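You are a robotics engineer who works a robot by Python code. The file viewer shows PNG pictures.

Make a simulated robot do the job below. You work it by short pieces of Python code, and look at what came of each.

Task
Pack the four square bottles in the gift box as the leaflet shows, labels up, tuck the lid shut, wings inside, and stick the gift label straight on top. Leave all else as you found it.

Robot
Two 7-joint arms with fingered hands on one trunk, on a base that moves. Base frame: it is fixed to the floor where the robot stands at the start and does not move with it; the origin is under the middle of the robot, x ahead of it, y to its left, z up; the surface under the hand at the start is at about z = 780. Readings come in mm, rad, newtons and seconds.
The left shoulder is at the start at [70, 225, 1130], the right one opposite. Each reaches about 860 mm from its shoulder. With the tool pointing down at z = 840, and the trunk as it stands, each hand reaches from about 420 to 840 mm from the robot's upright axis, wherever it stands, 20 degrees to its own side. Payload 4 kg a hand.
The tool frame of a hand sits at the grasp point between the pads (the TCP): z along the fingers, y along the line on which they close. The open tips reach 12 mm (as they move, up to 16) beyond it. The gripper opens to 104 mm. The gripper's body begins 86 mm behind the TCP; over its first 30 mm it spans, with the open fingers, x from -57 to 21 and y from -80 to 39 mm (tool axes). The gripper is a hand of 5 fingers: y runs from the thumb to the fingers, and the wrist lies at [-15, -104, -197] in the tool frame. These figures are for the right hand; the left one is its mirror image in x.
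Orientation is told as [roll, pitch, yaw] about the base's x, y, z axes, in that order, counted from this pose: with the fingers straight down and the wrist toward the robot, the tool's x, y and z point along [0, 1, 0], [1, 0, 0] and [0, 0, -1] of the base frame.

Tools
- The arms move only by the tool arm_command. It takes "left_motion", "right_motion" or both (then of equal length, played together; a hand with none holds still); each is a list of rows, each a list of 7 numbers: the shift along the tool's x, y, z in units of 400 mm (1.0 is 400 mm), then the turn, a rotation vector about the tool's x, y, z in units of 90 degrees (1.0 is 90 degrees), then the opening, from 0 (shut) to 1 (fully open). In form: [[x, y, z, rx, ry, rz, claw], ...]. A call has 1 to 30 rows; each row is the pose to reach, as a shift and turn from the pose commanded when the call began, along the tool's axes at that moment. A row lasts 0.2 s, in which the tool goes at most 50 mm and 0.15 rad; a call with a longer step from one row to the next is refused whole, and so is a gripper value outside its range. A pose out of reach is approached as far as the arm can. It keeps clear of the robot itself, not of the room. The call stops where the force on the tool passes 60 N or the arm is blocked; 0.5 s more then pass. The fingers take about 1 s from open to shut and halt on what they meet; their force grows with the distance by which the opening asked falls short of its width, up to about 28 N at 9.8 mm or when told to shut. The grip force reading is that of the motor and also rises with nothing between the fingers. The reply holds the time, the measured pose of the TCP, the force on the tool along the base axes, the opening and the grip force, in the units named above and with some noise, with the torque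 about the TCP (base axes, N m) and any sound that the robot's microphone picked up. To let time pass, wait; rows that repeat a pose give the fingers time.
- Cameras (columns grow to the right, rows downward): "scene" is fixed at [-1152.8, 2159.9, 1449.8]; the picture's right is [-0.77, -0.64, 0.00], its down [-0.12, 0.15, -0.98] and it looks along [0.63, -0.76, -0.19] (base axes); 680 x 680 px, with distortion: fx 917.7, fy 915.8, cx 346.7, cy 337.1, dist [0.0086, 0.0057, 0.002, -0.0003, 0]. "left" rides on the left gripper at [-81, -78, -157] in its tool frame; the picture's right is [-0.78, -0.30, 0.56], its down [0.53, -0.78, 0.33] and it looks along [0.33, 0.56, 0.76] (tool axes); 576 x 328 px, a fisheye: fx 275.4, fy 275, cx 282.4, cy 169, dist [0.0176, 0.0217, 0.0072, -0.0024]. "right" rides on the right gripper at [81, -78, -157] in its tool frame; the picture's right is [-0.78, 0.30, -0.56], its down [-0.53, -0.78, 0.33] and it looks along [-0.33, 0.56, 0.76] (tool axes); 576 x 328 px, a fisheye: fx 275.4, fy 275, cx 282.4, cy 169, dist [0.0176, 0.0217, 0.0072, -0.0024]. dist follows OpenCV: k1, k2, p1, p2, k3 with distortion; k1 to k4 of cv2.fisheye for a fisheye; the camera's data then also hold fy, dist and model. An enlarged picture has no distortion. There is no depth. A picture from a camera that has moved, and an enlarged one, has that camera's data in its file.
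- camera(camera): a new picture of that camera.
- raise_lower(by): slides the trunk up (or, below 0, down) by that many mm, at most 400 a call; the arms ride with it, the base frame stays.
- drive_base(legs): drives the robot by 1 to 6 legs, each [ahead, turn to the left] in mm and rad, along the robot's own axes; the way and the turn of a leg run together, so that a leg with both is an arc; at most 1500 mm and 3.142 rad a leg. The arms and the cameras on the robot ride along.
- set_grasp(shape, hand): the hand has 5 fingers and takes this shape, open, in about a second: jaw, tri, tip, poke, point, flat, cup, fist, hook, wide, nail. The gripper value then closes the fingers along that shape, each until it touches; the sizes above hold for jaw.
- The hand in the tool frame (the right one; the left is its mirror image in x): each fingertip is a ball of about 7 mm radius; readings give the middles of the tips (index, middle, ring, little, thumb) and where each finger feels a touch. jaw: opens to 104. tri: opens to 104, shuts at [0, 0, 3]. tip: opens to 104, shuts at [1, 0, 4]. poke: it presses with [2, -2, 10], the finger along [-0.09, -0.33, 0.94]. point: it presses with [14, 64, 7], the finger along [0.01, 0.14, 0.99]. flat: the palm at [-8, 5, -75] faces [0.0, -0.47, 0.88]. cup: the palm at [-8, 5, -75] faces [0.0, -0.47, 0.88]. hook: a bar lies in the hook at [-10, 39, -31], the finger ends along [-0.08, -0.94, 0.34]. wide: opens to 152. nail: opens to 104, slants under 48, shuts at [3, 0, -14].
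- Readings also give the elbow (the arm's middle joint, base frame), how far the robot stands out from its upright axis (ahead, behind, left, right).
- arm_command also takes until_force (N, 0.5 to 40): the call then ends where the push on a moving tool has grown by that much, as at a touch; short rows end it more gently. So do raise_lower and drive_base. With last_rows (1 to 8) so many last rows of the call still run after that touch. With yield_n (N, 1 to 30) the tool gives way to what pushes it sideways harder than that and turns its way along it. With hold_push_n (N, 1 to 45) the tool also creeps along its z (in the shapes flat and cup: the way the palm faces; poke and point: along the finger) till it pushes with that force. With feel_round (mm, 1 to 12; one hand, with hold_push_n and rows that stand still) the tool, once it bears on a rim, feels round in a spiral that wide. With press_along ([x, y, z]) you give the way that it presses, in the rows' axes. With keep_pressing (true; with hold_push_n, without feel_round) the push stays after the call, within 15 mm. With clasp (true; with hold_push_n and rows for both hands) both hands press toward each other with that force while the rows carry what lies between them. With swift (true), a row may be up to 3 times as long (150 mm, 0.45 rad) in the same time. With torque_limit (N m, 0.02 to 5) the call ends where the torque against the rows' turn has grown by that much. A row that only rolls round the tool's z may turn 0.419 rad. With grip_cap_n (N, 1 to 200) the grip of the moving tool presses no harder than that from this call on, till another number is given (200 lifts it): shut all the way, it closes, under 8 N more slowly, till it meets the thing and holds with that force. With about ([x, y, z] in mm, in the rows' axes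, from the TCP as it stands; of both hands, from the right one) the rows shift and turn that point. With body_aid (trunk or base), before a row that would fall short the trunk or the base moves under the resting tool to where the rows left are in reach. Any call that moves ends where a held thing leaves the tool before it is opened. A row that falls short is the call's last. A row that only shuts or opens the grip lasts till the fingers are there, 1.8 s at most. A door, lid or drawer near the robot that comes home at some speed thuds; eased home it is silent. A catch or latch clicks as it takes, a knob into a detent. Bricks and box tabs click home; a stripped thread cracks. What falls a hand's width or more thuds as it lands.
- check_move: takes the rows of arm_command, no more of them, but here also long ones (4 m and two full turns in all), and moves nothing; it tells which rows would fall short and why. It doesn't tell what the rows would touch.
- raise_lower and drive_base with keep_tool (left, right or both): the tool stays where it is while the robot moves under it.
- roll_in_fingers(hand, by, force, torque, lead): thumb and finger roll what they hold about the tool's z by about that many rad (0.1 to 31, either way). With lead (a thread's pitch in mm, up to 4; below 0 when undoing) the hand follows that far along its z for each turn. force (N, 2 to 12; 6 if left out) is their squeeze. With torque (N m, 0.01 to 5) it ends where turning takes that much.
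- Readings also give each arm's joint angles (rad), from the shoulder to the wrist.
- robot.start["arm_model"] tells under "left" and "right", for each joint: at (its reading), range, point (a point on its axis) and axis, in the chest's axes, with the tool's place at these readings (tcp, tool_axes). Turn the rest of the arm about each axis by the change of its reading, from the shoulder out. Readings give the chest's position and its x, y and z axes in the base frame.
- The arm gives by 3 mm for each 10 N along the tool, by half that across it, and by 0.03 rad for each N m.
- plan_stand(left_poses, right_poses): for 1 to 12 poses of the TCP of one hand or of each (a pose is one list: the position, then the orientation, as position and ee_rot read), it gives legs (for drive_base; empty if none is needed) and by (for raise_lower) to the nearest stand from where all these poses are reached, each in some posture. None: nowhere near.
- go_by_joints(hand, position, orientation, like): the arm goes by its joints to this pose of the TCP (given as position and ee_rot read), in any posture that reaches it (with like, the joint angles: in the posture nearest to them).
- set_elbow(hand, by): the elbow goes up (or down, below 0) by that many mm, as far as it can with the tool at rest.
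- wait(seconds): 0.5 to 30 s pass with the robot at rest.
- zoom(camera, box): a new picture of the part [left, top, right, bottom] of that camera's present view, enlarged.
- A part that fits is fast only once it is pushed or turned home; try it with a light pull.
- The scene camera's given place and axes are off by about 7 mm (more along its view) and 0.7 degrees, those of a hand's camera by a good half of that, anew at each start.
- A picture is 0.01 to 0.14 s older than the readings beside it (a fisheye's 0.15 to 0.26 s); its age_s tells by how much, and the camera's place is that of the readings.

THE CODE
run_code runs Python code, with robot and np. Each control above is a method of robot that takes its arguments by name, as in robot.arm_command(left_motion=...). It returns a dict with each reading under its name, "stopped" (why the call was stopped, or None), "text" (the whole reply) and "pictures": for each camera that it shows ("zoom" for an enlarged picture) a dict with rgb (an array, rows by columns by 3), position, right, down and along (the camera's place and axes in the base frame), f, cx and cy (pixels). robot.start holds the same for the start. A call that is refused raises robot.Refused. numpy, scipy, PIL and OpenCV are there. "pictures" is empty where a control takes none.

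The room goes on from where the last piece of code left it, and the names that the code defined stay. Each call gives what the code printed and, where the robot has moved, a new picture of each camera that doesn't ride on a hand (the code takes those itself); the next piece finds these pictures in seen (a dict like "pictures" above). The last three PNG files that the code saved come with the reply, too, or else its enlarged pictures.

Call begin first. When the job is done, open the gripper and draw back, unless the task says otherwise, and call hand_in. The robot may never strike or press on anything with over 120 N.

Request:
begin()

```text
The code runs in /workdir/runs/start0.
time: 0.0
left_position: [460.7, 189.8, 1007.1]
left_ee_rot: [0.0, 0.001, 0.001]
left_wrist_force: [-0.1, -0.4, 0.2]
left_wrist_torque: [0.01, 0.01, 0.02]
left_finger_gap: 103.5
left_gripper_force: 0.0
left_shape: jaw
left_fingertips: [[-5.6, 58.0, 2.6], [11.6, 58.9, 4.2], [28.1, 60.0, 0.1], [43.5, 56.2, -19.3], [0.1, -59.6, 2.2]]
left_joint angles: [0.997, 0.724, -0.597, 2.309, 0.897, -2.011, 0.99]
left_elbow: [292.2, 436.9, 1007.3]
right_position: [499.1, -223.7, 984.5]
right_ee_rot: [-0.001, 0.0, 0.0]
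right_wrist_force: [-0.1, -0.4, 0.0]
right_wrist_torque: [-0.01, -0.01, 0.02]
right_finger_gap: 103.9
right_gripper_force: 0.0
right_shape: jaw
right_fingertips: [[6.6, 57.4, 2.6], [-10.9, 60.0, 4.4], [-28.5, 59.5, 0.4], [-42.6, 56.8, -18.6], [0.1, -58.8, 2.2]]
right_joint angles: [0.777, 0.6, -0.346, 2.194, 0.682, -2.007, 0.661]
right_elbow: [277.5, -407.2, 947.5]
trunk travel left (down, up): [-625.0, 315.0]
robot x, y, heading: [0.0, 2.8, -0.003]
stands out: [575.0, 270.0, 513.0, 482.0]
chest position: [-0.1, -0.6, 1130.7]
chest axes: [[1.0, 0.0, -0.0002], [0.0, 1.0, 0.0], [0.0002, 0.0, 1.0]]
at 0 s; pictures: scene
```

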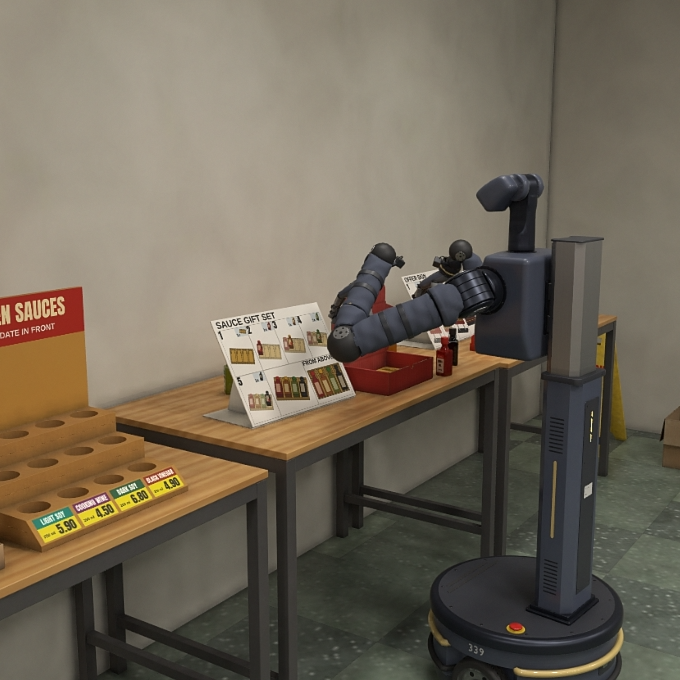

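```python
from PIL import Image
import cv2, os
print(robot.start.keys())
print(robot.start['arm_model'])
def save(p,name,scale=1):
    im=Image.fromarray(p['rgb'])
    if scale!=1: im=im.resize((int(im.width*scale),int(im.height*scale)),Image.LANCZOS)
    im.save(name)
L=robot.camera(camera='left'); R=robot.camera(camera='right')
print(L['text'])
for k,v in L['pictures']['left'].items():
    if k!='rgb': print(k,v)
save(L['pictures']['left'],'l.png',2); save(R['pictures']['right'],'r.png',2)
z=robot.zoom(camera='scene',box=[200,290,370,440])
save(z['pictures']['zoom'],'z.png')
```

```text
dict_keys(['stopped', 'text', 'time', 'left_position', 'left_ee_rot', 'left_wrist_force', 'left_wrist_torque', 'left_finger_gap', 'left_gripper_force', 'left_shape', 'left_fingertips', 'left_joint angles', 'left_elbow', 'right_position', 'right_ee_rot', 'right_wrist_force', 'right_wrist_torque', 'right_finger_gap', 'right_gripper_force', 'right_shape', 'right_fingertips', 'right_joint angles', 'right_elbow', 'trunk travel left (down, up)', 'robot x, y, heading', 'stands out', 'chest position', 'chest axes', 'pictures', 'arm_model'])
{'left': {'at': [0.99676, 0.72431, -0.59638, 2.30837, 0.89797, -2.00975, 0.9903], 'range': [[-1.15192, 2.96706], [-0.40143, 2.56563], [-2.56563, 2.56563], [0.03491, 2.51327], [-2.86234, 2.86234], [-2.00713, 2.00713], [-3.00197, 3.00197]], 'point': [[69.8, 155.0, 0.1], [69.8, 225.0, 0.1], [132.1, 290.6, -40.2], [292.6, 435.2, -124.2], [326.1, 364.3, -60.3], [355.8, 204.7, 74.2], [388.9, 204.7, 30.3]], 'axis': [[0.0, -1.0, 0.0], [0.5429, 0.0, 0.8398], [-0.629, -0.6626, 0.4066], [0.1554, -0.6197, -0.7693], [-0.1408, 0.7569, -0.6381], [-0.6678, -0.5485, -0.5033], [-0.6018, -0.0001, 0.7986]], 'slides': [False, False, False, False, False, False, False], 'tcp': [460.3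, 189.7, -123.1], 'tool_axes': [[-0.0001, 1.0, 0.0], [1.0, 0.0001, 0.0], [0.0, 0.0, -1.0]]}, 'right': {'at': [0.77737, 0.60092, -0.34523, 2.19336, 0.68295, -2.00748, 0.66131], 'range': [[-1.15192, 2.96706], [-0.40143, 2.56563], [-2.56563, 2.56563], [0.03491, 2.51327], [-2.86234, 2.86234], [-2.00713, 2.00713], [-3.00197, 3.00197]], 'point': [[69.8, -155.0, 0.1], [69.8, -225.0, 0.1], [127.1, -281.0, -58.1], [276.9, -406.0, -183.4], [327.0, -356.7, -110.7], [393.8, -239.4, 51.3], [426.9, -239.4, 7.4]], 'axis': [[0.0, -1.0, 0.0], [-0.7126, 0.0, -0.7015], [0.5787, -0.5654, -0.5878], [-0.132, -0.7762, 0.6166], [0.3165, 0.5565, 0.7682], [0.4904, -0.7892, 0.3697], [0.6019, 0.0, -0.7985]], 'slides': [False, False, False, False, False, False, False], 'tcp': [498.2, -224.4, -145.9], 'tool_axes': [[0.0001, 1.0, 0.0], [1.0, -0.0001, 0.0002], [0.0002, 0.0, -1.0]]}}
taken
position [ 384.1  109.2 1164. ]
right [-0.2959 -0.7763 -0.5566]
down [-0.7765  0.5349 -0.3331]
along [ 0.5563  0.3336 -0.7611]
f 275.4
cx 282.4
cy 169.0
fy 275.0
dist [ 0.0176  0.0217  0.0072 -0.0024]
model fisheye
age_s 0.217
at 0 s; pictures: l.png, r.png, z.png
```

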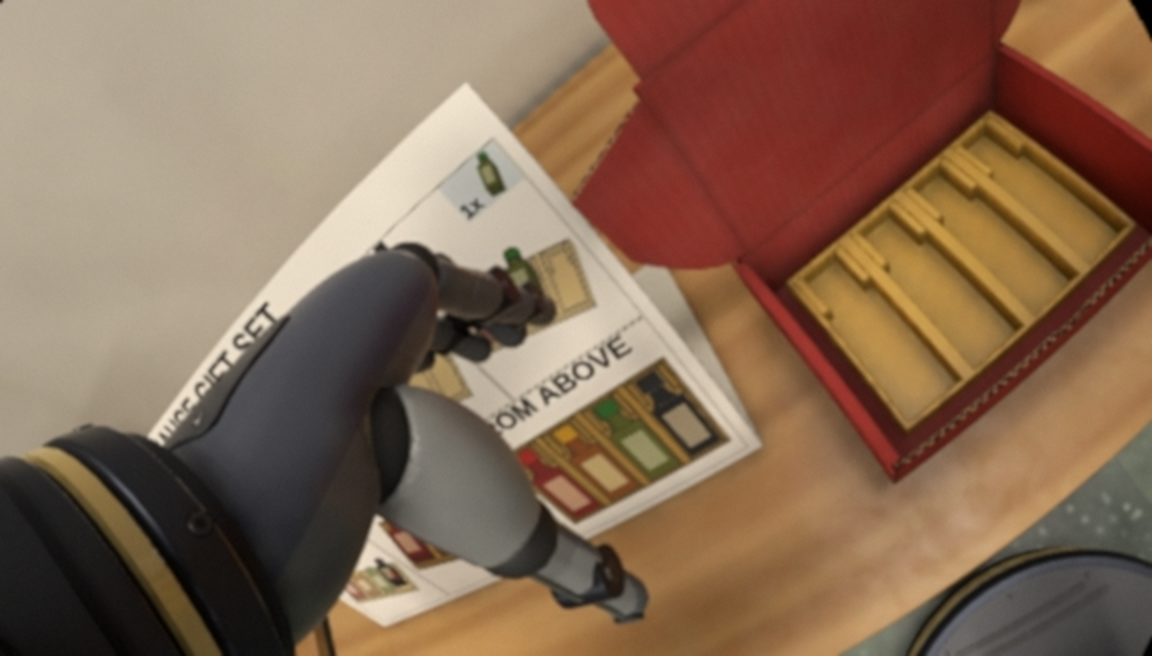

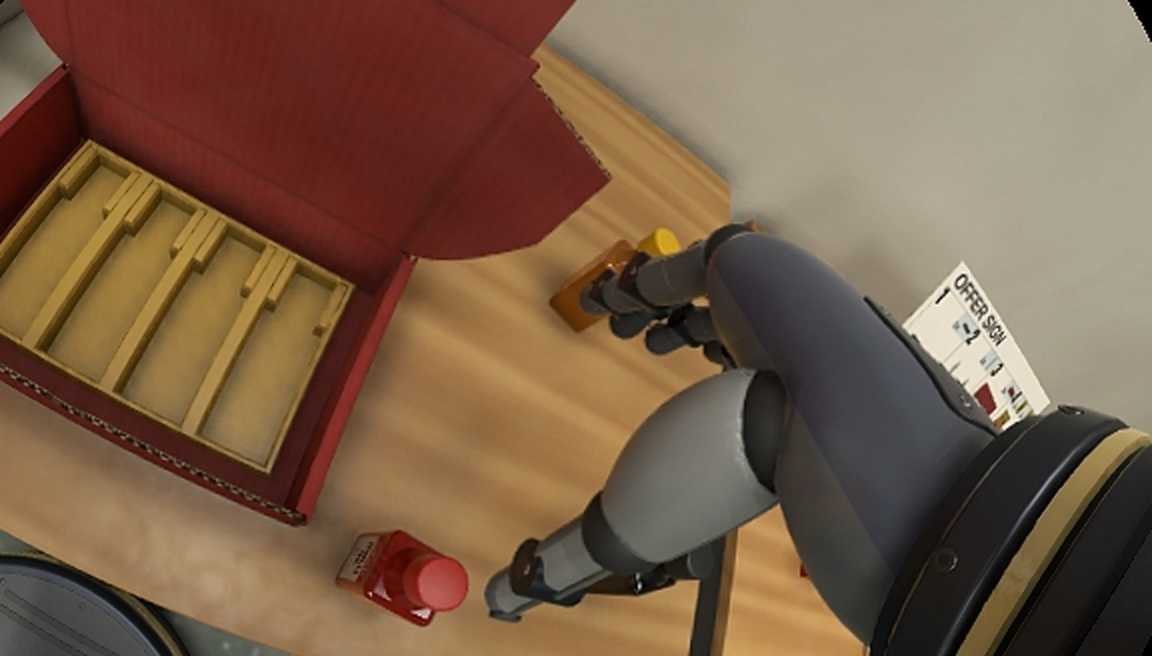

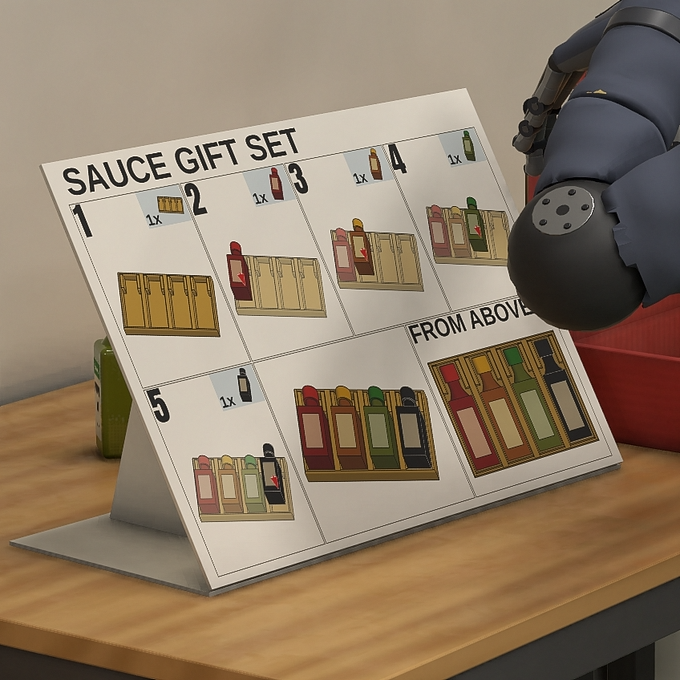

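```python
z=robot.zoom(camera='scene',box=[340,270,500,410]); save(z['pictures']['zoom'],'z1.png',1.5)
z=robot.zoom(camera='scene',box=[260,340,360,420]); save(z['pictures']['zoom'],'z2.png',1.5)
z=robot.zoom(camera='scene',box=[100,230,640,480]); save(z['pictures']['zoom'],'z3.png',2)
for k,v in z['pictures']['zoom'].items():
    if k!='rgb': print(k,v)
print(z['pictures']['zoom']['rgb'].shape)
```

```text
position [-1152.8  2159.9  1449.8]
right [-0.7704 -0.6376  0.    ]
down [-0.122   0.1474 -0.9815]
along [ 0.6258 -0.7561 -0.1914]
f 1156.2
cx 310.5
cy 317.5
age_s 0.115
(680, 680, 3)
at 0 s; pictures: z1.png, z2.png, z3.png
```

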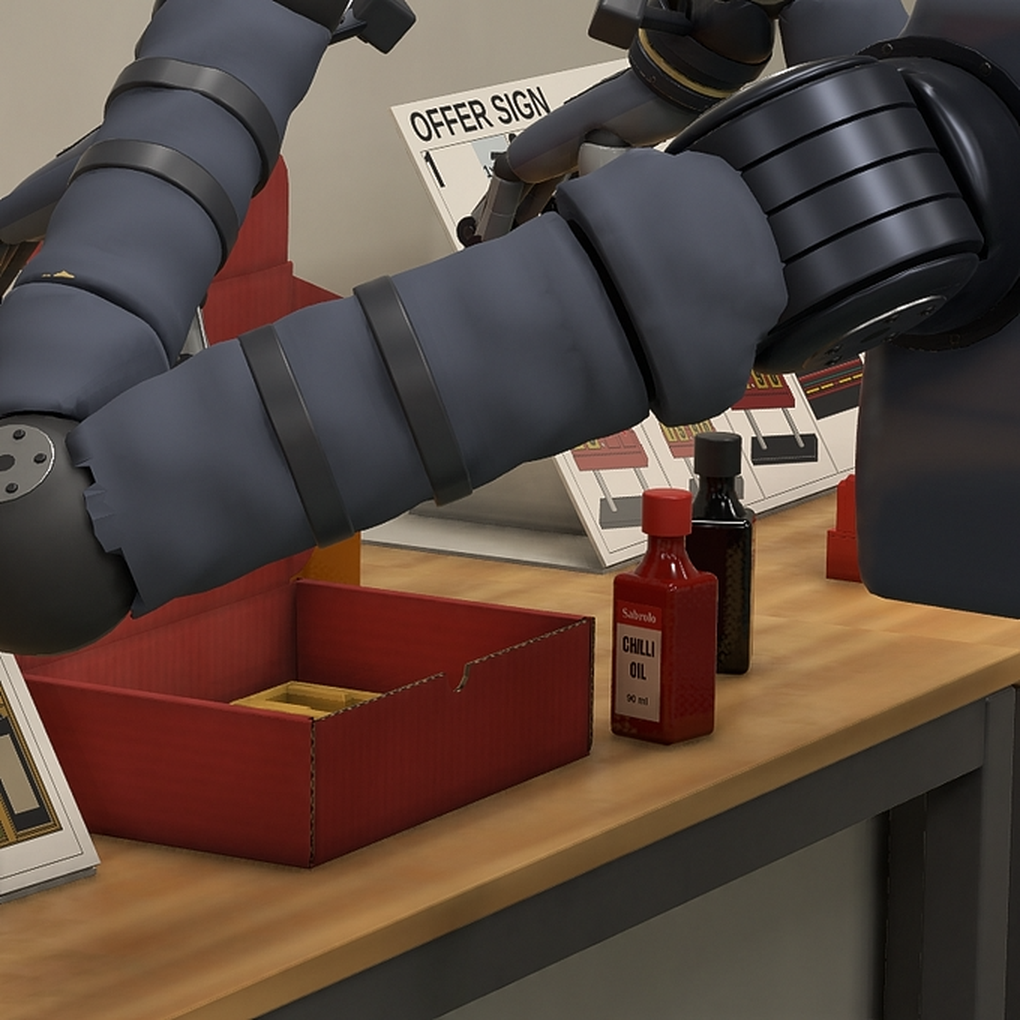

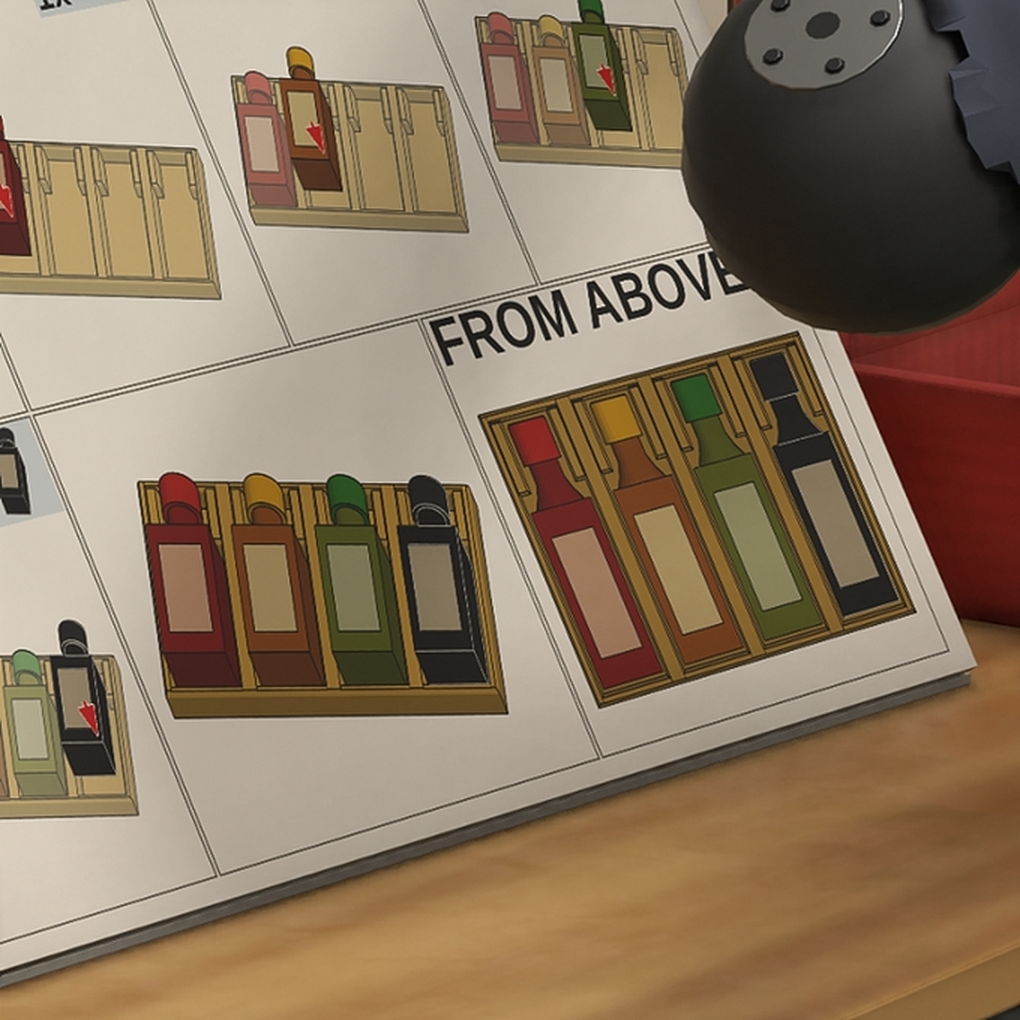

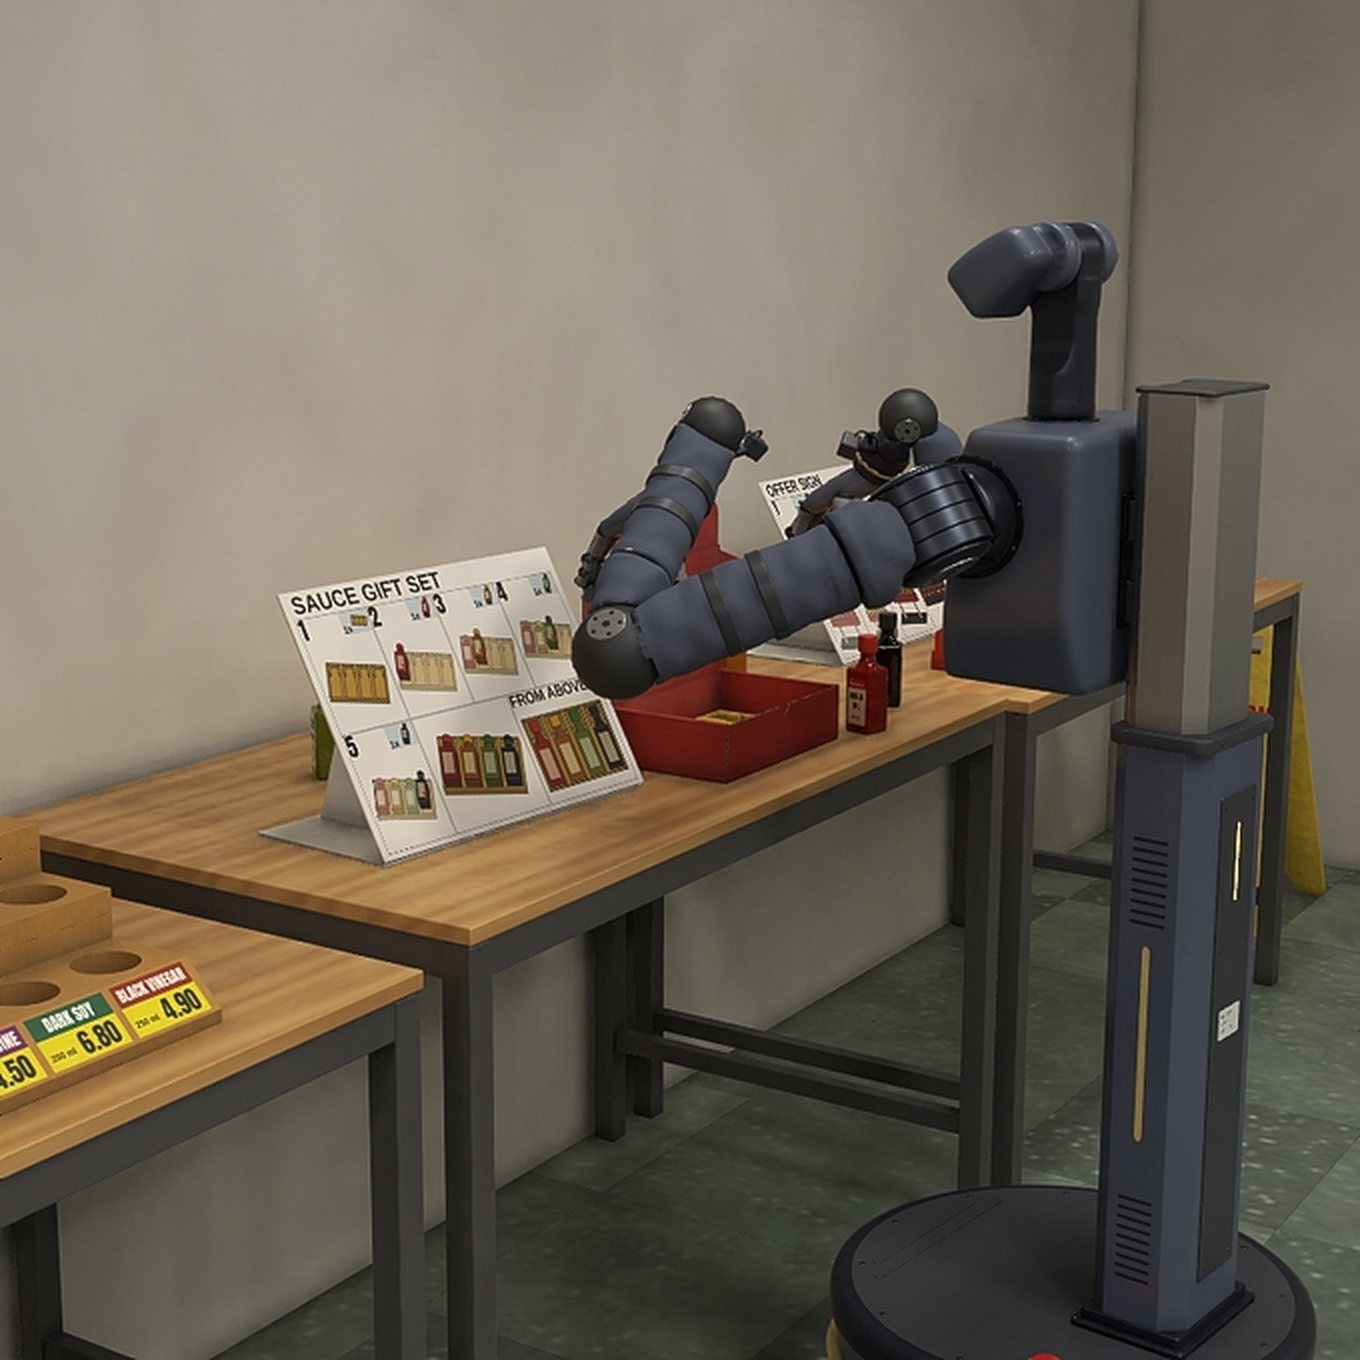

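```python
lib = r'''
import numpy as np, cv2
from PIL import Image, ImageDraw
from scipy.spatial.transform import Rotation as Rot, Slerp
np.set_printoptions(precision=2,suppress=True,linewidth=160)
R0=np.array([[0,1,0],[1,0,0],[0,0,-1.]]).T
def rpy2R(r): return Rot.from_euler('xyz',r).as_matrix()@R0
def R2rpy(R): return Rot.from_matrix(R@R0.T).as_euler('xyz')
S={}
def upd(r):
    S['last']=r
    for k,v in r.items():
        if k not in('pictures','text'): S[k]=v
    return r
def pose(h): return np.array(S[h+'_position'],float), rpy2R(S[h+'_ee_rot'])
GR={'left':1.0,'right':1.0}
def show(h=None):
    for hh in ([h] if h else ['left','right']):
        print(hh,'p',S[hh+'_position'],'rpy',S[hh+'_ee_rot'],'F',S[hh+'_wrist_force'],'T',S[hh+'_wrist_torque'],'gap',S[hh+'_finger_gap'],'gf',S[hh+'_gripper_force'],'stop',S.get('stopped'))
def snd(r):
    for l in r['text'].split('\n'):
        if any(w in l.lower() for w in ('sound','heard','stop','short','touch','click','thud')): print('   >>',l)
def row(p0,R0_,p,R,g):
    return list(R0_.T@(np.array(p)-p0)/400)+list(Rot.from_matrix(R0_.T@R).as_rotvec()/(np.pi/2))+[float(g)]
def interp(p0,Ra,p1,Rb,step=35,ang=0.12,n=None):
    p0=np.array(p0,float);p1=np.array(p1,float)
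    rv=Rot.from_matrix(Ra.T@Rb).as_rotvec()
    if n is None: n=max(1,int(np.ceil(max(np.linalg.norm(p1-p0)/step,np.linalg.norm(rv)/ang))))
    return [(p0+(p1-p0)*i/n, Ra@Rot.from_rotvec(rv*i/n).as_matrix()) for i in range(1,n+1)]
def play(h,poses,g=None,hold=0,quiet=False,**kw):
    if g is None: g=GR[h]
    poses=list(poses)+[poses[-1]]*hold
    r=None
    while poses:
        ch=poses[:30];poses=poses[30:]
        p0,Ra=pose(h)
        rows=[row(p0,Ra,p,R,g) for p,R in ch]
        r=upd(robot.arm_command(**{h+'_motion':rows},**kw)); GR[h]=g
        if not quiet or r['stopped']: snd(r)
        if r['stopped']: break
    if not quiet: show(h)
    return r
def move(h,p=None,R=None,g=None,step=35,ang=0.12,hold=0,**kw):
    p0,Ra=pose(h)
    if p is None: p=p0
    if R is None: R=Ra
    R=np.array(R,float)
    if R.shape==(3,): R=rpy2R(R)
    return play(h,interp(p0,Ra,p,R,step,ang),g,hold,**kw)
def rel(h,d,**kw): return move(h,pose(h)[0]+np.array(d,float),**kw)
def grip(h,g,n=1,**kw):
    r=upd(robot.arm_command(**{h+'_motion':[[0,0,0,0,0,0,g]]*n},**kw));GR[h]=g;snd(r);show(h);return r
def check(h,ps):
    p0,Ra=pose(h)
    rows=[row(p0,Ra,p,(rpy2R(R) if np.array(R).shape==(3,) else R),GR[h]) for p,R in ps]
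    r=robot.check_move(**{h+'_motion':rows}); print(r['text']); return r
def save(p,name,scale=1):
    im=Image.fromarray(p['rgb'] if isinstance(p,dict) else p)
    if scale!=1: im=im.resize((int(im.width*scale),int(im.height*scale)),Image.LANCZOS)
    im.save(name)
def cam(c,name=None,scale=2):
    p=robot.camera(camera=c)['pictures'][c]
    if name: save(p,name,scale)
    return p
def zoom(c,box,name=None,scale=1):
    p=robot.zoom(camera=c,box=[int(b) for b in box])['pictures']['zoom']
    if name: save(p,name,scale)
    return p
def axes(p): return np.array([p['right'],p['down'],p['along']],float)
def proj(p,X):
    X=np.atleast_2d(np.array(X,float)); c=(X-np.array(p['position']))@axes(p).T
    f=p['f'];fy=p.get('fy',f)
    if p.get('model')=='fisheye':
        r=np.hypot(c[:,0],c[:,1])+1e-9;th=np.arctan2(r,c[:,2]);k=p['dist']
        td=th*(1+k[0]*th**2+k[1]*th**4+k[2]*th**6+k[3]*th**8)
        x=td*c[:,0]/r;y=td*c[:,1]/r
    else:
        x=c[:,0]/c[:,2];y=c[:,1]/c[:,2]
        if p.get('dist') is not None and len(p['dist'])==5:
            k1,k2,p1,p2,k3=p['dist'];r2=x*x+y*y;s=1+k1*r2+k2*r2**2+k3*r2**3
            x,y=x*s+2*p1*x*y+p2*(r2+2*x*x),y*s+p1*(r2+2*y*y)+2*p2*x*y
    return np.stack([f*x+p['cx'],fy*y+p['cy']],1)
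def ray(p,uv):
    f=p['f'];fy=p.get('fy',f)
    x=(uv[0]-p['cx'])/f;y=(uv[1]-p['cy'])/fy
    if p.get('model')=='fisheye':
        td=np.hypot(x,y)+1e-12;th=td;k=p['dist']
        for _ in range(30): th=td/(1+k[0]*th**2+k[1]*th**4+k[2]*th**6+k[3]*th**8)
        d=np.array([np.sin(th)*x/td,np.sin(th)*y/td,np.cos(th)])
    else:
        if p.get('dist') is not None and len(p['dist'])==5:
            x,y=cv2.undistortPoints(np.array([[[x,y]]],float),np.eye(3),np.array(p['dist'],float))[0,0]
        d=np.array([x,y,1.])
    d=axes(p).T@d
    return np.array(p['position'],float),d/np.linalg.norm(d)
def hit(p,uv,z,s=1):
    o,d=ray(p,(np.array(uv,float)+.5)/s-.5); return o+d*(z-o[2])/d[2]
def tri(obs):
    A=np.zeros((3,3));b=np.zeros(3);rs=[]
    for ob in obs:
        s=ob[2] if len(ob)>2 else 1
        o,d=ray(ob[0],(np.array(ob[1],float)+.5)/s-.5);M=np.eye(3)-np.outer(d,d);A+=M;b+=M@o;rs.append((o,M))
    X=np.linalg.solve(A,b)
    return X,np.array([np.linalg.norm(M@(X-o)) for o,M in rs])
def ortho(p,z,xr,yr,name=None,res=2.,grid=50):
    # top view, x up, y left
    xs=np.arange(xr[1],xr[0],-1/res);ys=np.arange(yr[1],yr[0],-1/res)
    Xg,Yg=np.meshgrid(xs,ys,indexing='ij');P=np.stack([Xg.ravel(),Yg.ravel(),np.full(Xg.size,z)],1)
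    uv=proj(p,P).astype(np.float32).reshape(len(xs),len(ys),2)
    im=cv2.remap(p['rgb'],uv[...,0],uv[...,1],cv2.INTER_CUBIC)
    im=Image.fromarray(im);d=ImageDraw.Draw(im,'RGBA')
    if grid:
        for x in range(int(np.ceil(xr[0]/grid))*grid,int(xr[1]),grid):
            v=(xr[1]-x)*res;d.line([(0,v),(im.width,v)],fill=(0,255,255,70));d.text((2,v),str(x),fill=(0,255,255,255))
        for y in range(int(np.ceil(yr[0]/grid))*grid,int(yr[1]),grid):
            u=(yr[1]-y)*res;d.line([(u,0),(u,im.height)],fill=(0,255,255,70));d.text((u+2,2),str(y),fill=(0,255,255,255))
    if name: im.save(name)
    return np.array(im)
def overlay(p,lines,name,scale=2,col=(0,255,255)):
    im=Image.fromarray(p['rgb']);im=im.resize((int(im.width*scale),int(im.height*scale)),Image.LANCZOS);d=ImageDraw.Draw(im)
    for L in lines:
        L=np.atleast_2d(np.array(L,float))
        if len(L)==1:
            u=(proj(p,L)[0]+.5)*scale-.5;d.ellipse([u[0]-3,u[1]-3,u[0]+3,u[1]+3],outline=col);continue
        for a,b in zip(L[:-1],L[1:]):
            u=(proj(p,np.linspace(a,b,12))+.5)*scale-.5;d.line([tuple(q) for q in u],fill=col,width=1)
    im.save(name)
'''
open('lib.py','w').write(lib); exec(lib)
upd(robot.start)
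L0=L['pictures']['left'];R0p=R['pictures']['right']
r=upd(robot.raise_lower(by=150)); print(r['text'])
L1=cam('left','l.png');R1=cam('right','r.png')
```

```text
time: 2.4
left_position: [460.5, 191.1, 1155.6]
left_ee_rot: [0.0, 0.002, 0.001]
left_wrist_force: [0.3, 0.5, 0.0]
left_wrist_torque: [0.0, 0.02, 0.01]
left_finger_gap: 103.5
left_gripper_force: 0.2
left_shape: jaw
left_fingertips: [[-5.6, 58.0, 2.6], [11.6, 58.9, 4.2], [28.1, 60.0, 0.1], [43.5, 56.2, -19.3], [0.1, -59.6, 2.2]]
left_joint angles: [1.0, 0.724, -0.597, 2.307, 0.901, -2.011, 0.99]
left_elbow: [294.1, 433.1, 1155.6]
right_position: [498.3, -224.4, 1132.2]
right_ee_rot: [-0.001, 0.002, 0.0]
right_wrist_force: [1.1, -0.4, -0.7]
right_wrist_torque: [0.01, 0.01, -0.02]
right_finger_gap: 103.9
right_gripper_force: 0.1
right_shape: jaw
right_fingertips: [[6.6, 57.4, 2.6], [-10.9, 60.0, 4.4], [-28.5, 59.5, 0.4], [-42.6, 56.8, -18.6], [0.1, -58.8, 2.2]]
right_joint angles: [0.777, 0.599, -0.344, 2.192, 0.682, -2.009, 0.658]
right_elbow: [275.3, -406.7, 1094.8]
trunk travel left (down, up): [-775.0, 165.0]
robot x, y, heading: [0.0, 2.8, -0.003]
stands out: [575.0, 270.0, 513.0, 481.0]
chest position: [0.4, 0.2, 1278.7]
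chest axes: [[1.0, 0.0, -0.0006], [0.0, 1.0, 0.0], [0.0006, 0.0, 1.0]]
at 2 s; pictures: scene, l.png, r.png
```

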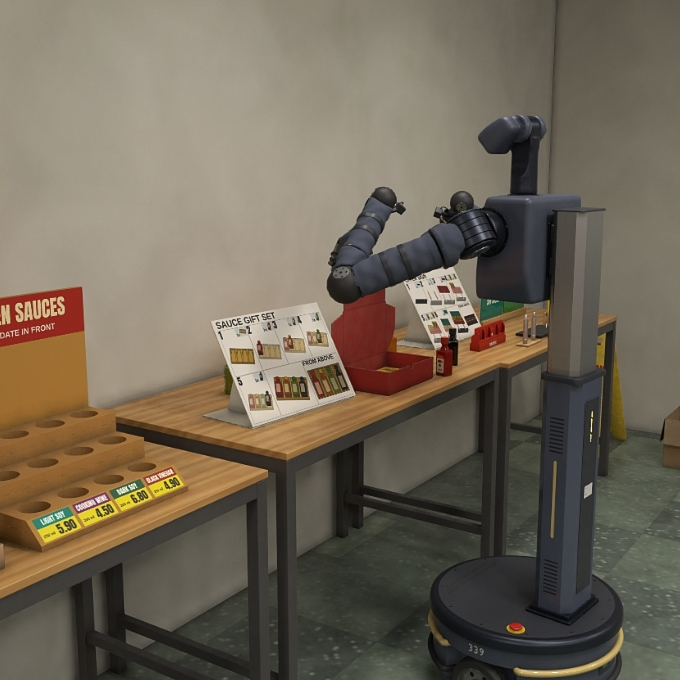

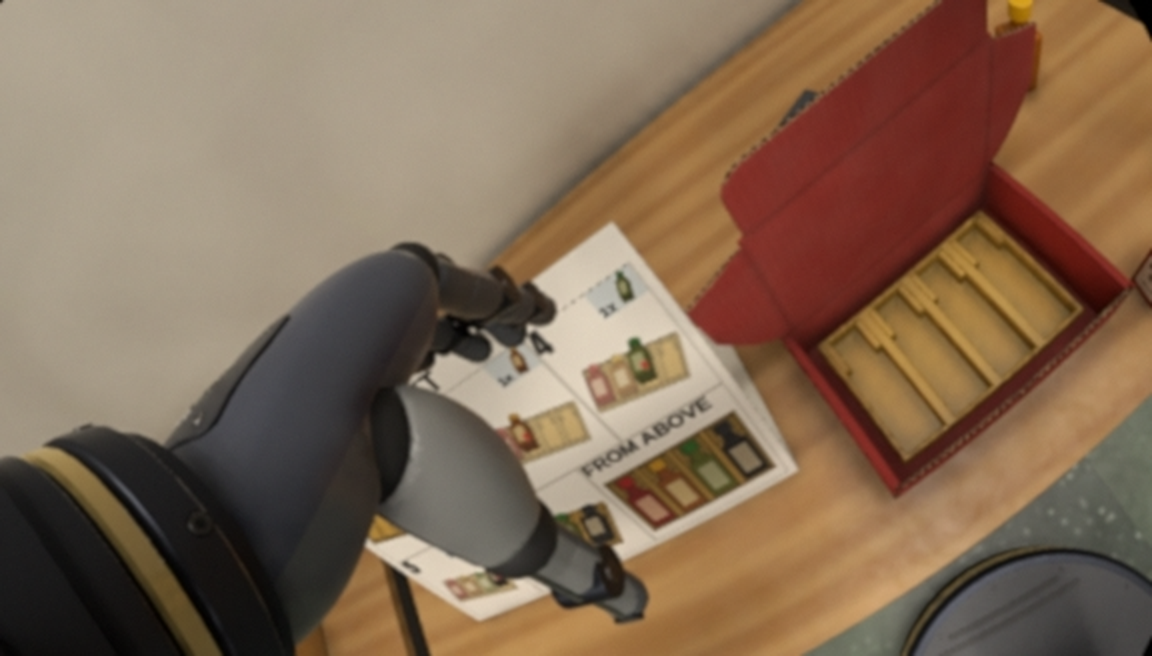

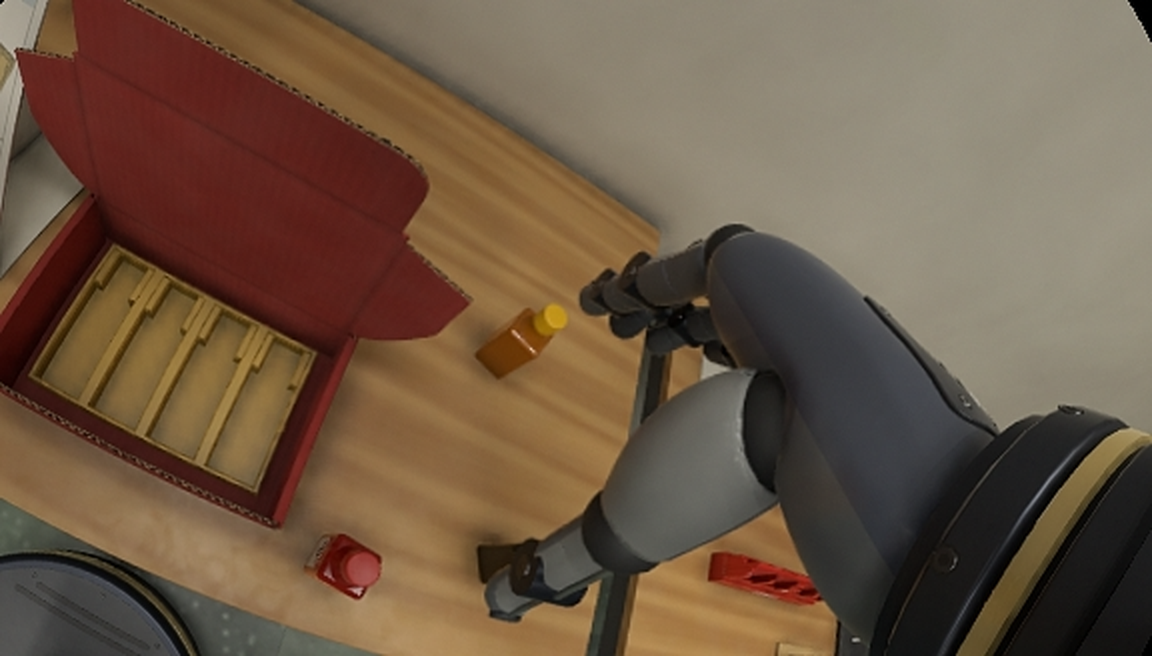

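```python
SC=seen['scene']
print('front right top', tri([(R0p,(305,523),2),(R1,(279,526),2),(L1,(1133,287),2)]))
print('back right top', tri([(R0p,(412,257),2),(R1,(355,337),2),(L1,(992,163),2),(L0,(1000,42),2)]))
print('back left top', tri([(R0p,(65,66),2),(R1,(93,196),2),(L1,(785,338),2),(L0,(738,260),2)]))
print('front left top', tri([(L1,(897,495),2),(L0,(895,478),2)]))
print('lid right top', tri([(R0p,(537,65),2),(R1,(407,236),2),(L1,(990,37),2)]))
print('lid left top', tri([(R1,(76,55),2),(L1,(740,240),2),(L0,(636,90),2)]))
print('wing right tip', tri([(R0p,(610,178),2),(R1,(471,300),2),(L1,(1035,25),2)]))
print('wing left tip', tri([(R1,(16,49),2),(L1,(688,312),2),(L0,(575,203),2)]))
print('tray BL', tri([(R0p,(88,140),2),(R1,(112,243),2),(L1,(817,347),2),(L0,(788,283),2)]))
print('tray BR', tri([(R0p,(354,284),2),(R1,(317,351),2),(L1,(980,210),2),(L0,(990,111),2)]))
print('tray FR', tri([(R0p,(270,474),2),(R1,(256,494),2),(L1,(1083,309),2),(L0,(1134,224),2)]))
print('tray FL', tri([(R1,(30,375),2),(L1,(905,461),2),(L0,(906,431),2)]))
print('red cap', tri([(R0p,(441,583),2),(R1,(365,568),2),(SC,(444.5,338))]))
print('amber cap', tri([(R0p,(667,241),2),(R1,(554,316),2),(L1,(1020,2),2)]))
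print('leaflet TR', tri([(L0,(466,83),2),(L1,(612,222),2),(SC,(316.5,302.5))]))
print('leaflet BR', tri([(L0,(762,445),2),(L1,(797,468),2),(SC,(355.5,394))]))
print('leaflet BL', tri([(L0,(386,626),2),(L1,(478,621),2),(SC,(252.5,427))]))
print('green base',hit(SC,(228,393),780))
print('dark',hit(L1,(810,92),780,2))
z=zoom('scene',[310,270,480,400],'z.png',1.5)
```

```text
front right top (array([ 449.28, -174.1 ,  835.32]), array([0.77, 1.4 , 1.03]))
back right top (array([ 617.87, -152.23,  844.76]), array([3.37, 1.69, 3.19, 1.87]))
back left top (array([587.37, 110.65, 848.8 ]), array([1.56, 0.93, 2.18, 0.98]))
front left top (array([421.99,  95.31, 788.11]), array([0.17, 0.17]))
lid right top (array([ 617.33, -141.55, 1011.61]), array([3.72, 2.17, 5.76]))
lid left top (array([ 590.76,  101.46, 1009.69]), array([1.68, 1.01, 1.8 ]))
wing right tip (array([ 623.92, -201.01,  983.43]), array([3.92, 2.12, 5.94]))
wing left tip (array([582.15, 158.63, 984.92]), array([2.5 , 0.57, 2.59]))
tray BL (array([580.7 ,  89.29, 798.15]), array([0.85, 0.8 , 0.88, 2.12]))
tray BR (array([ 606.36, -129.96,  795.13]), array([2.61, 2.23, 1.98, 2.85]))
tray FR (array([ 468.01, -146.61,  789.09]), array([1.45, 0.33, 1.24, 0.33]))
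tray FL (array([444.75,  74.42, 791.46]), array([1.07, 0.42, 0.65]))
red cap (array([ 443.69, -241.38,  886.91]), array([ 4.2 ,  6.07, 10.25]))
amber cap (array([ 713.88, -291.38,  903.67]), array([4.67, 2.49, 7.11]))
leaflet TR (array([ 628.77,  160.29, 1041.97]), array([ 4.12,  9.02, 12.91]))
leaflet BR (array([485.19, 161.13, 780.85]), array([ 5.48,  7.99, 13.43]))
leaflet BL (array([482.62, 579.03, 782.9 ]), array([ 5.42,  8.83, 13.89]))
green base [761.25 387.86 780.  ]
dark [873.39 -95.18 780.  ]
at 2 s; pictures: z.png
```

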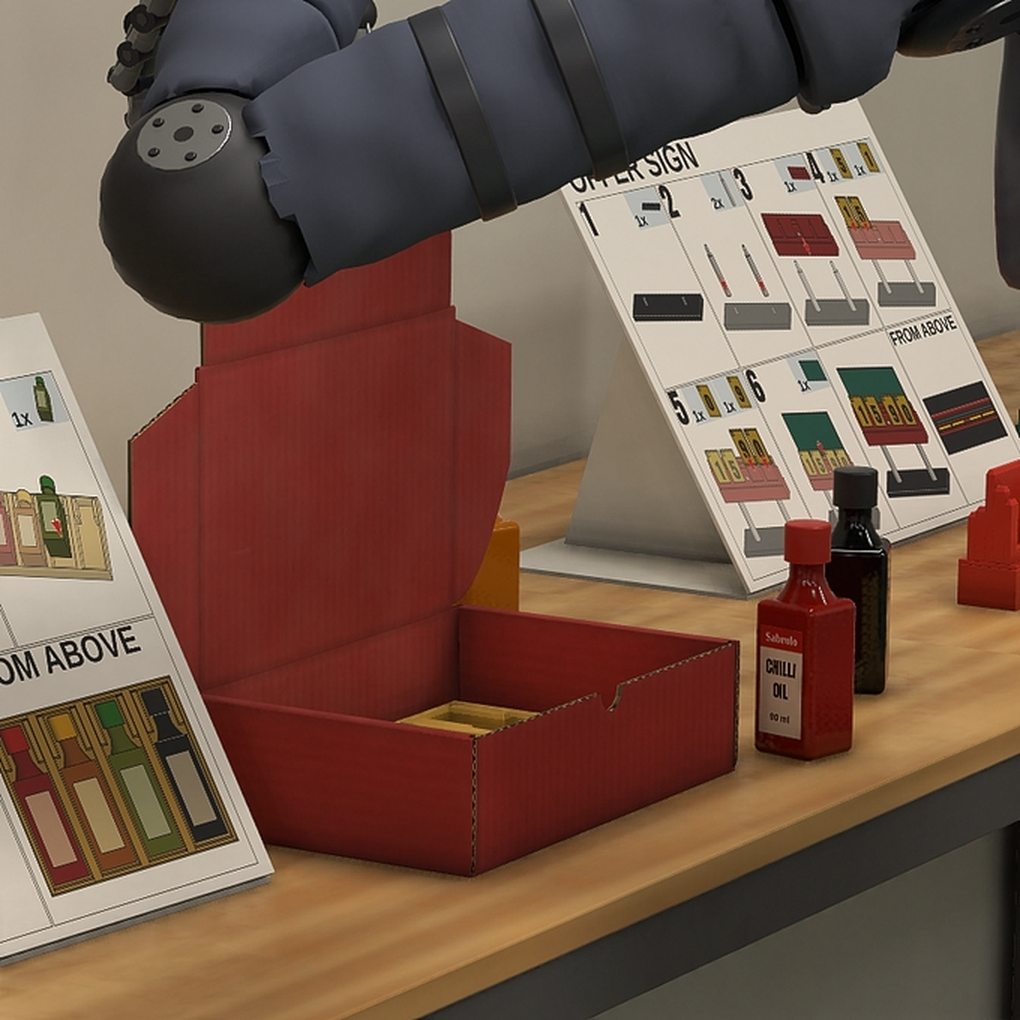

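```python
r=upd(robot.raise_lower(by=70))
move('left',[740,330,1200],[0,0,0])
move('right',[740,-200,1180],[0,0,0])
print(S['left_elbow'],S['right_elbow'])
L2=cam('left','l.png');R2=cam('right','r.png')
```

```text
left p [742.4, 330.1, 1201.2] rpy [0.0, 0.002, 0.001] F [-0.9, -0.5, 0.0] T [-0.02, -0.02, -0.01] gap 103.5 gf 0.0 stop None
right p [741.1, -202.5, 1177.4] rpy [-0.001, 0.002, 0.0] F [0.1, 0.2, 0.0] T [-0.01, -0.02, 0.02] gap 103.6 gf 0.1 stop None
[349.0, 387.9, 1288.4] [367.4, -314.9, 1249.1]
at 8 s; pictures: scene, l.png, r.png
```

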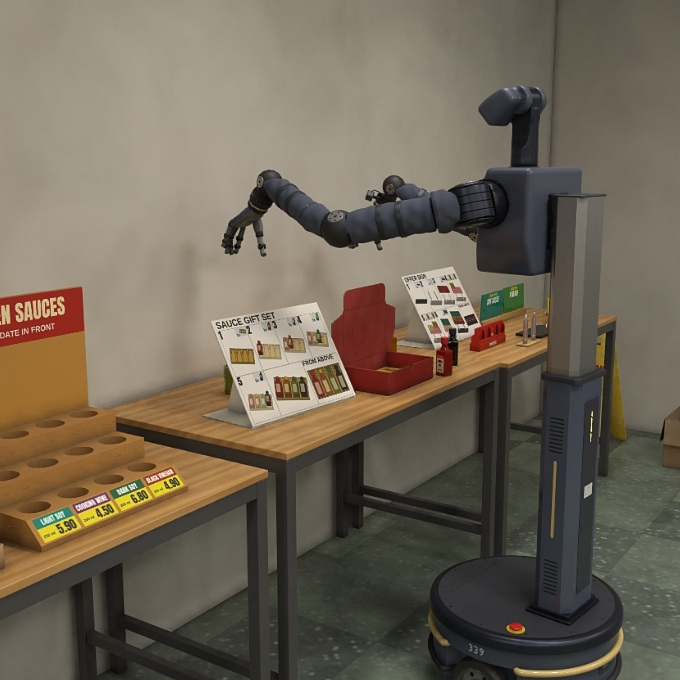

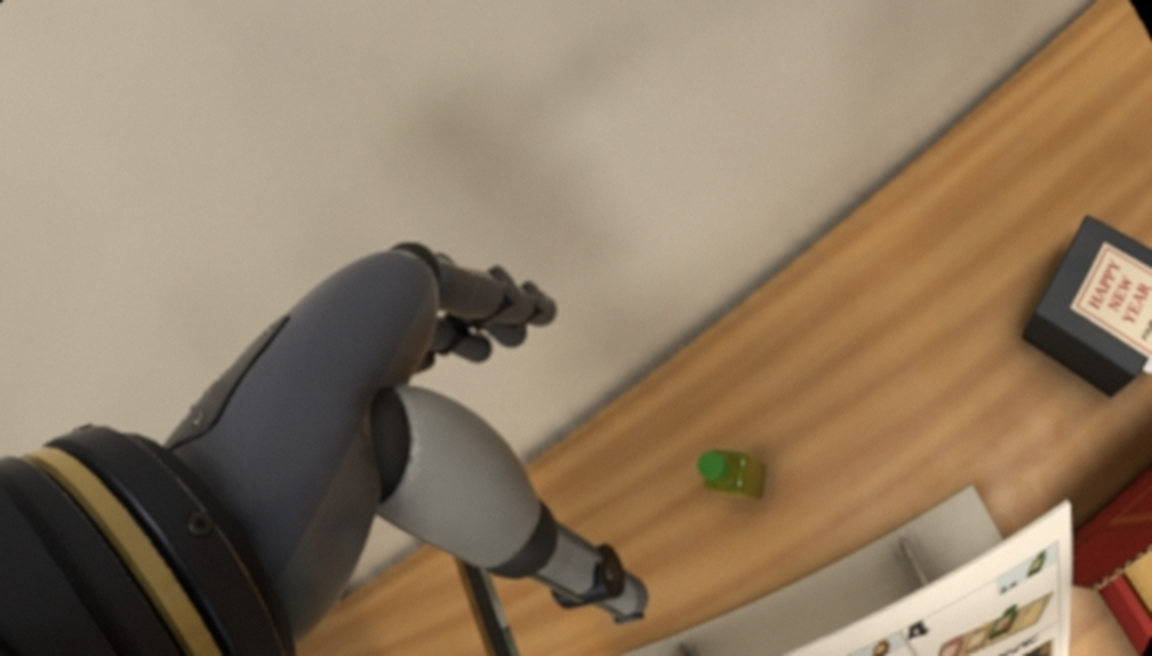

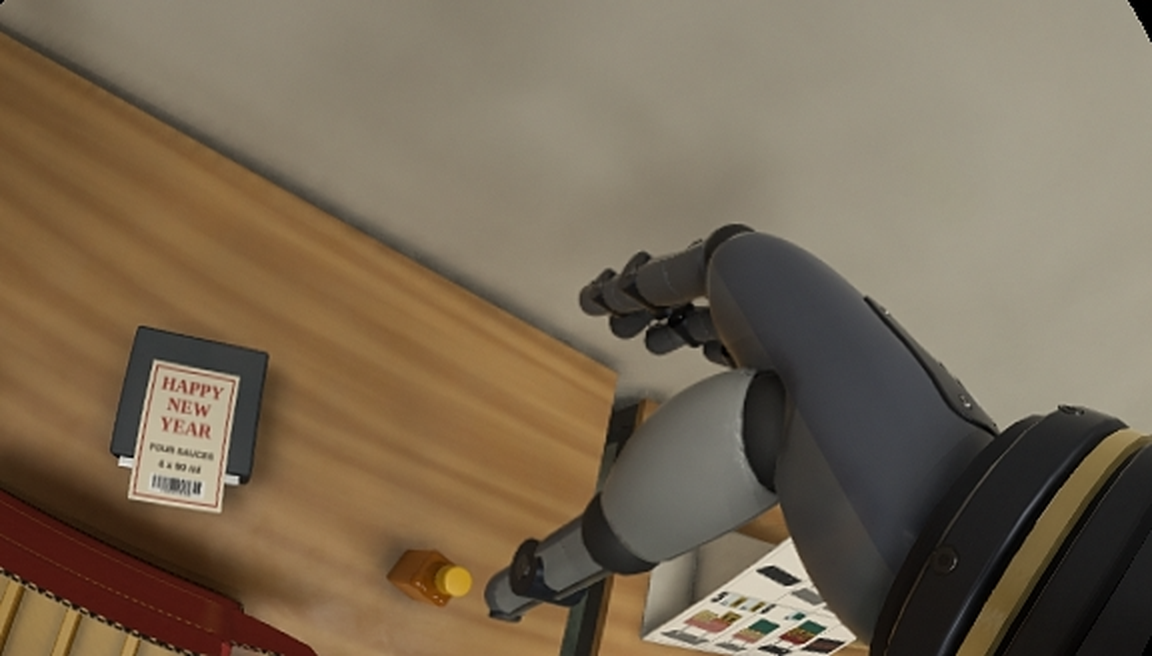

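```python
zl=zoom('right',[35,150,155,270],'z1.png',1.5)
za=zoom('right',[180,255,250,325],'z2.png',1.5)
zg=zoom('left',[335,205,400,270],'z3.png',1.5)
print(zl['rgb'].shape)
print('green cap',hit(L2,(713,465),900,2))
print('amber cap', tri([(R0p,(667,241),2),(R1,(554,316),2),(R2,(457,582),2)]))
print('disp BL', tri([(R2,(139,326),2),(L2,(1088,215),2)]))
print('label BL', tri([(R2,(154,360),2),(L2,(1105,242),2)]))
print('wall',hit(R2,(617,372),780,2),hit(R2,(0,32),780,2))
```

```text
(576, 576, 3)
green cap [797.12 362.05 900.  ]
amber cap (array([ 712.22, -291.69,  910.46]), array([0.7 , 1.27, 1.87]))
disp BL (array([763.83,   4.07, 963.51]), array([15.33, 15.33]))
label BL (array([752.55, -10.67, 931.28]), array([10.75, 10.75]))
wall [1070.97 -454.43  780.  ] [965.37 474.66 780.  ]
at 8 s; pictures: z1.png, z2.png, z3.png
```

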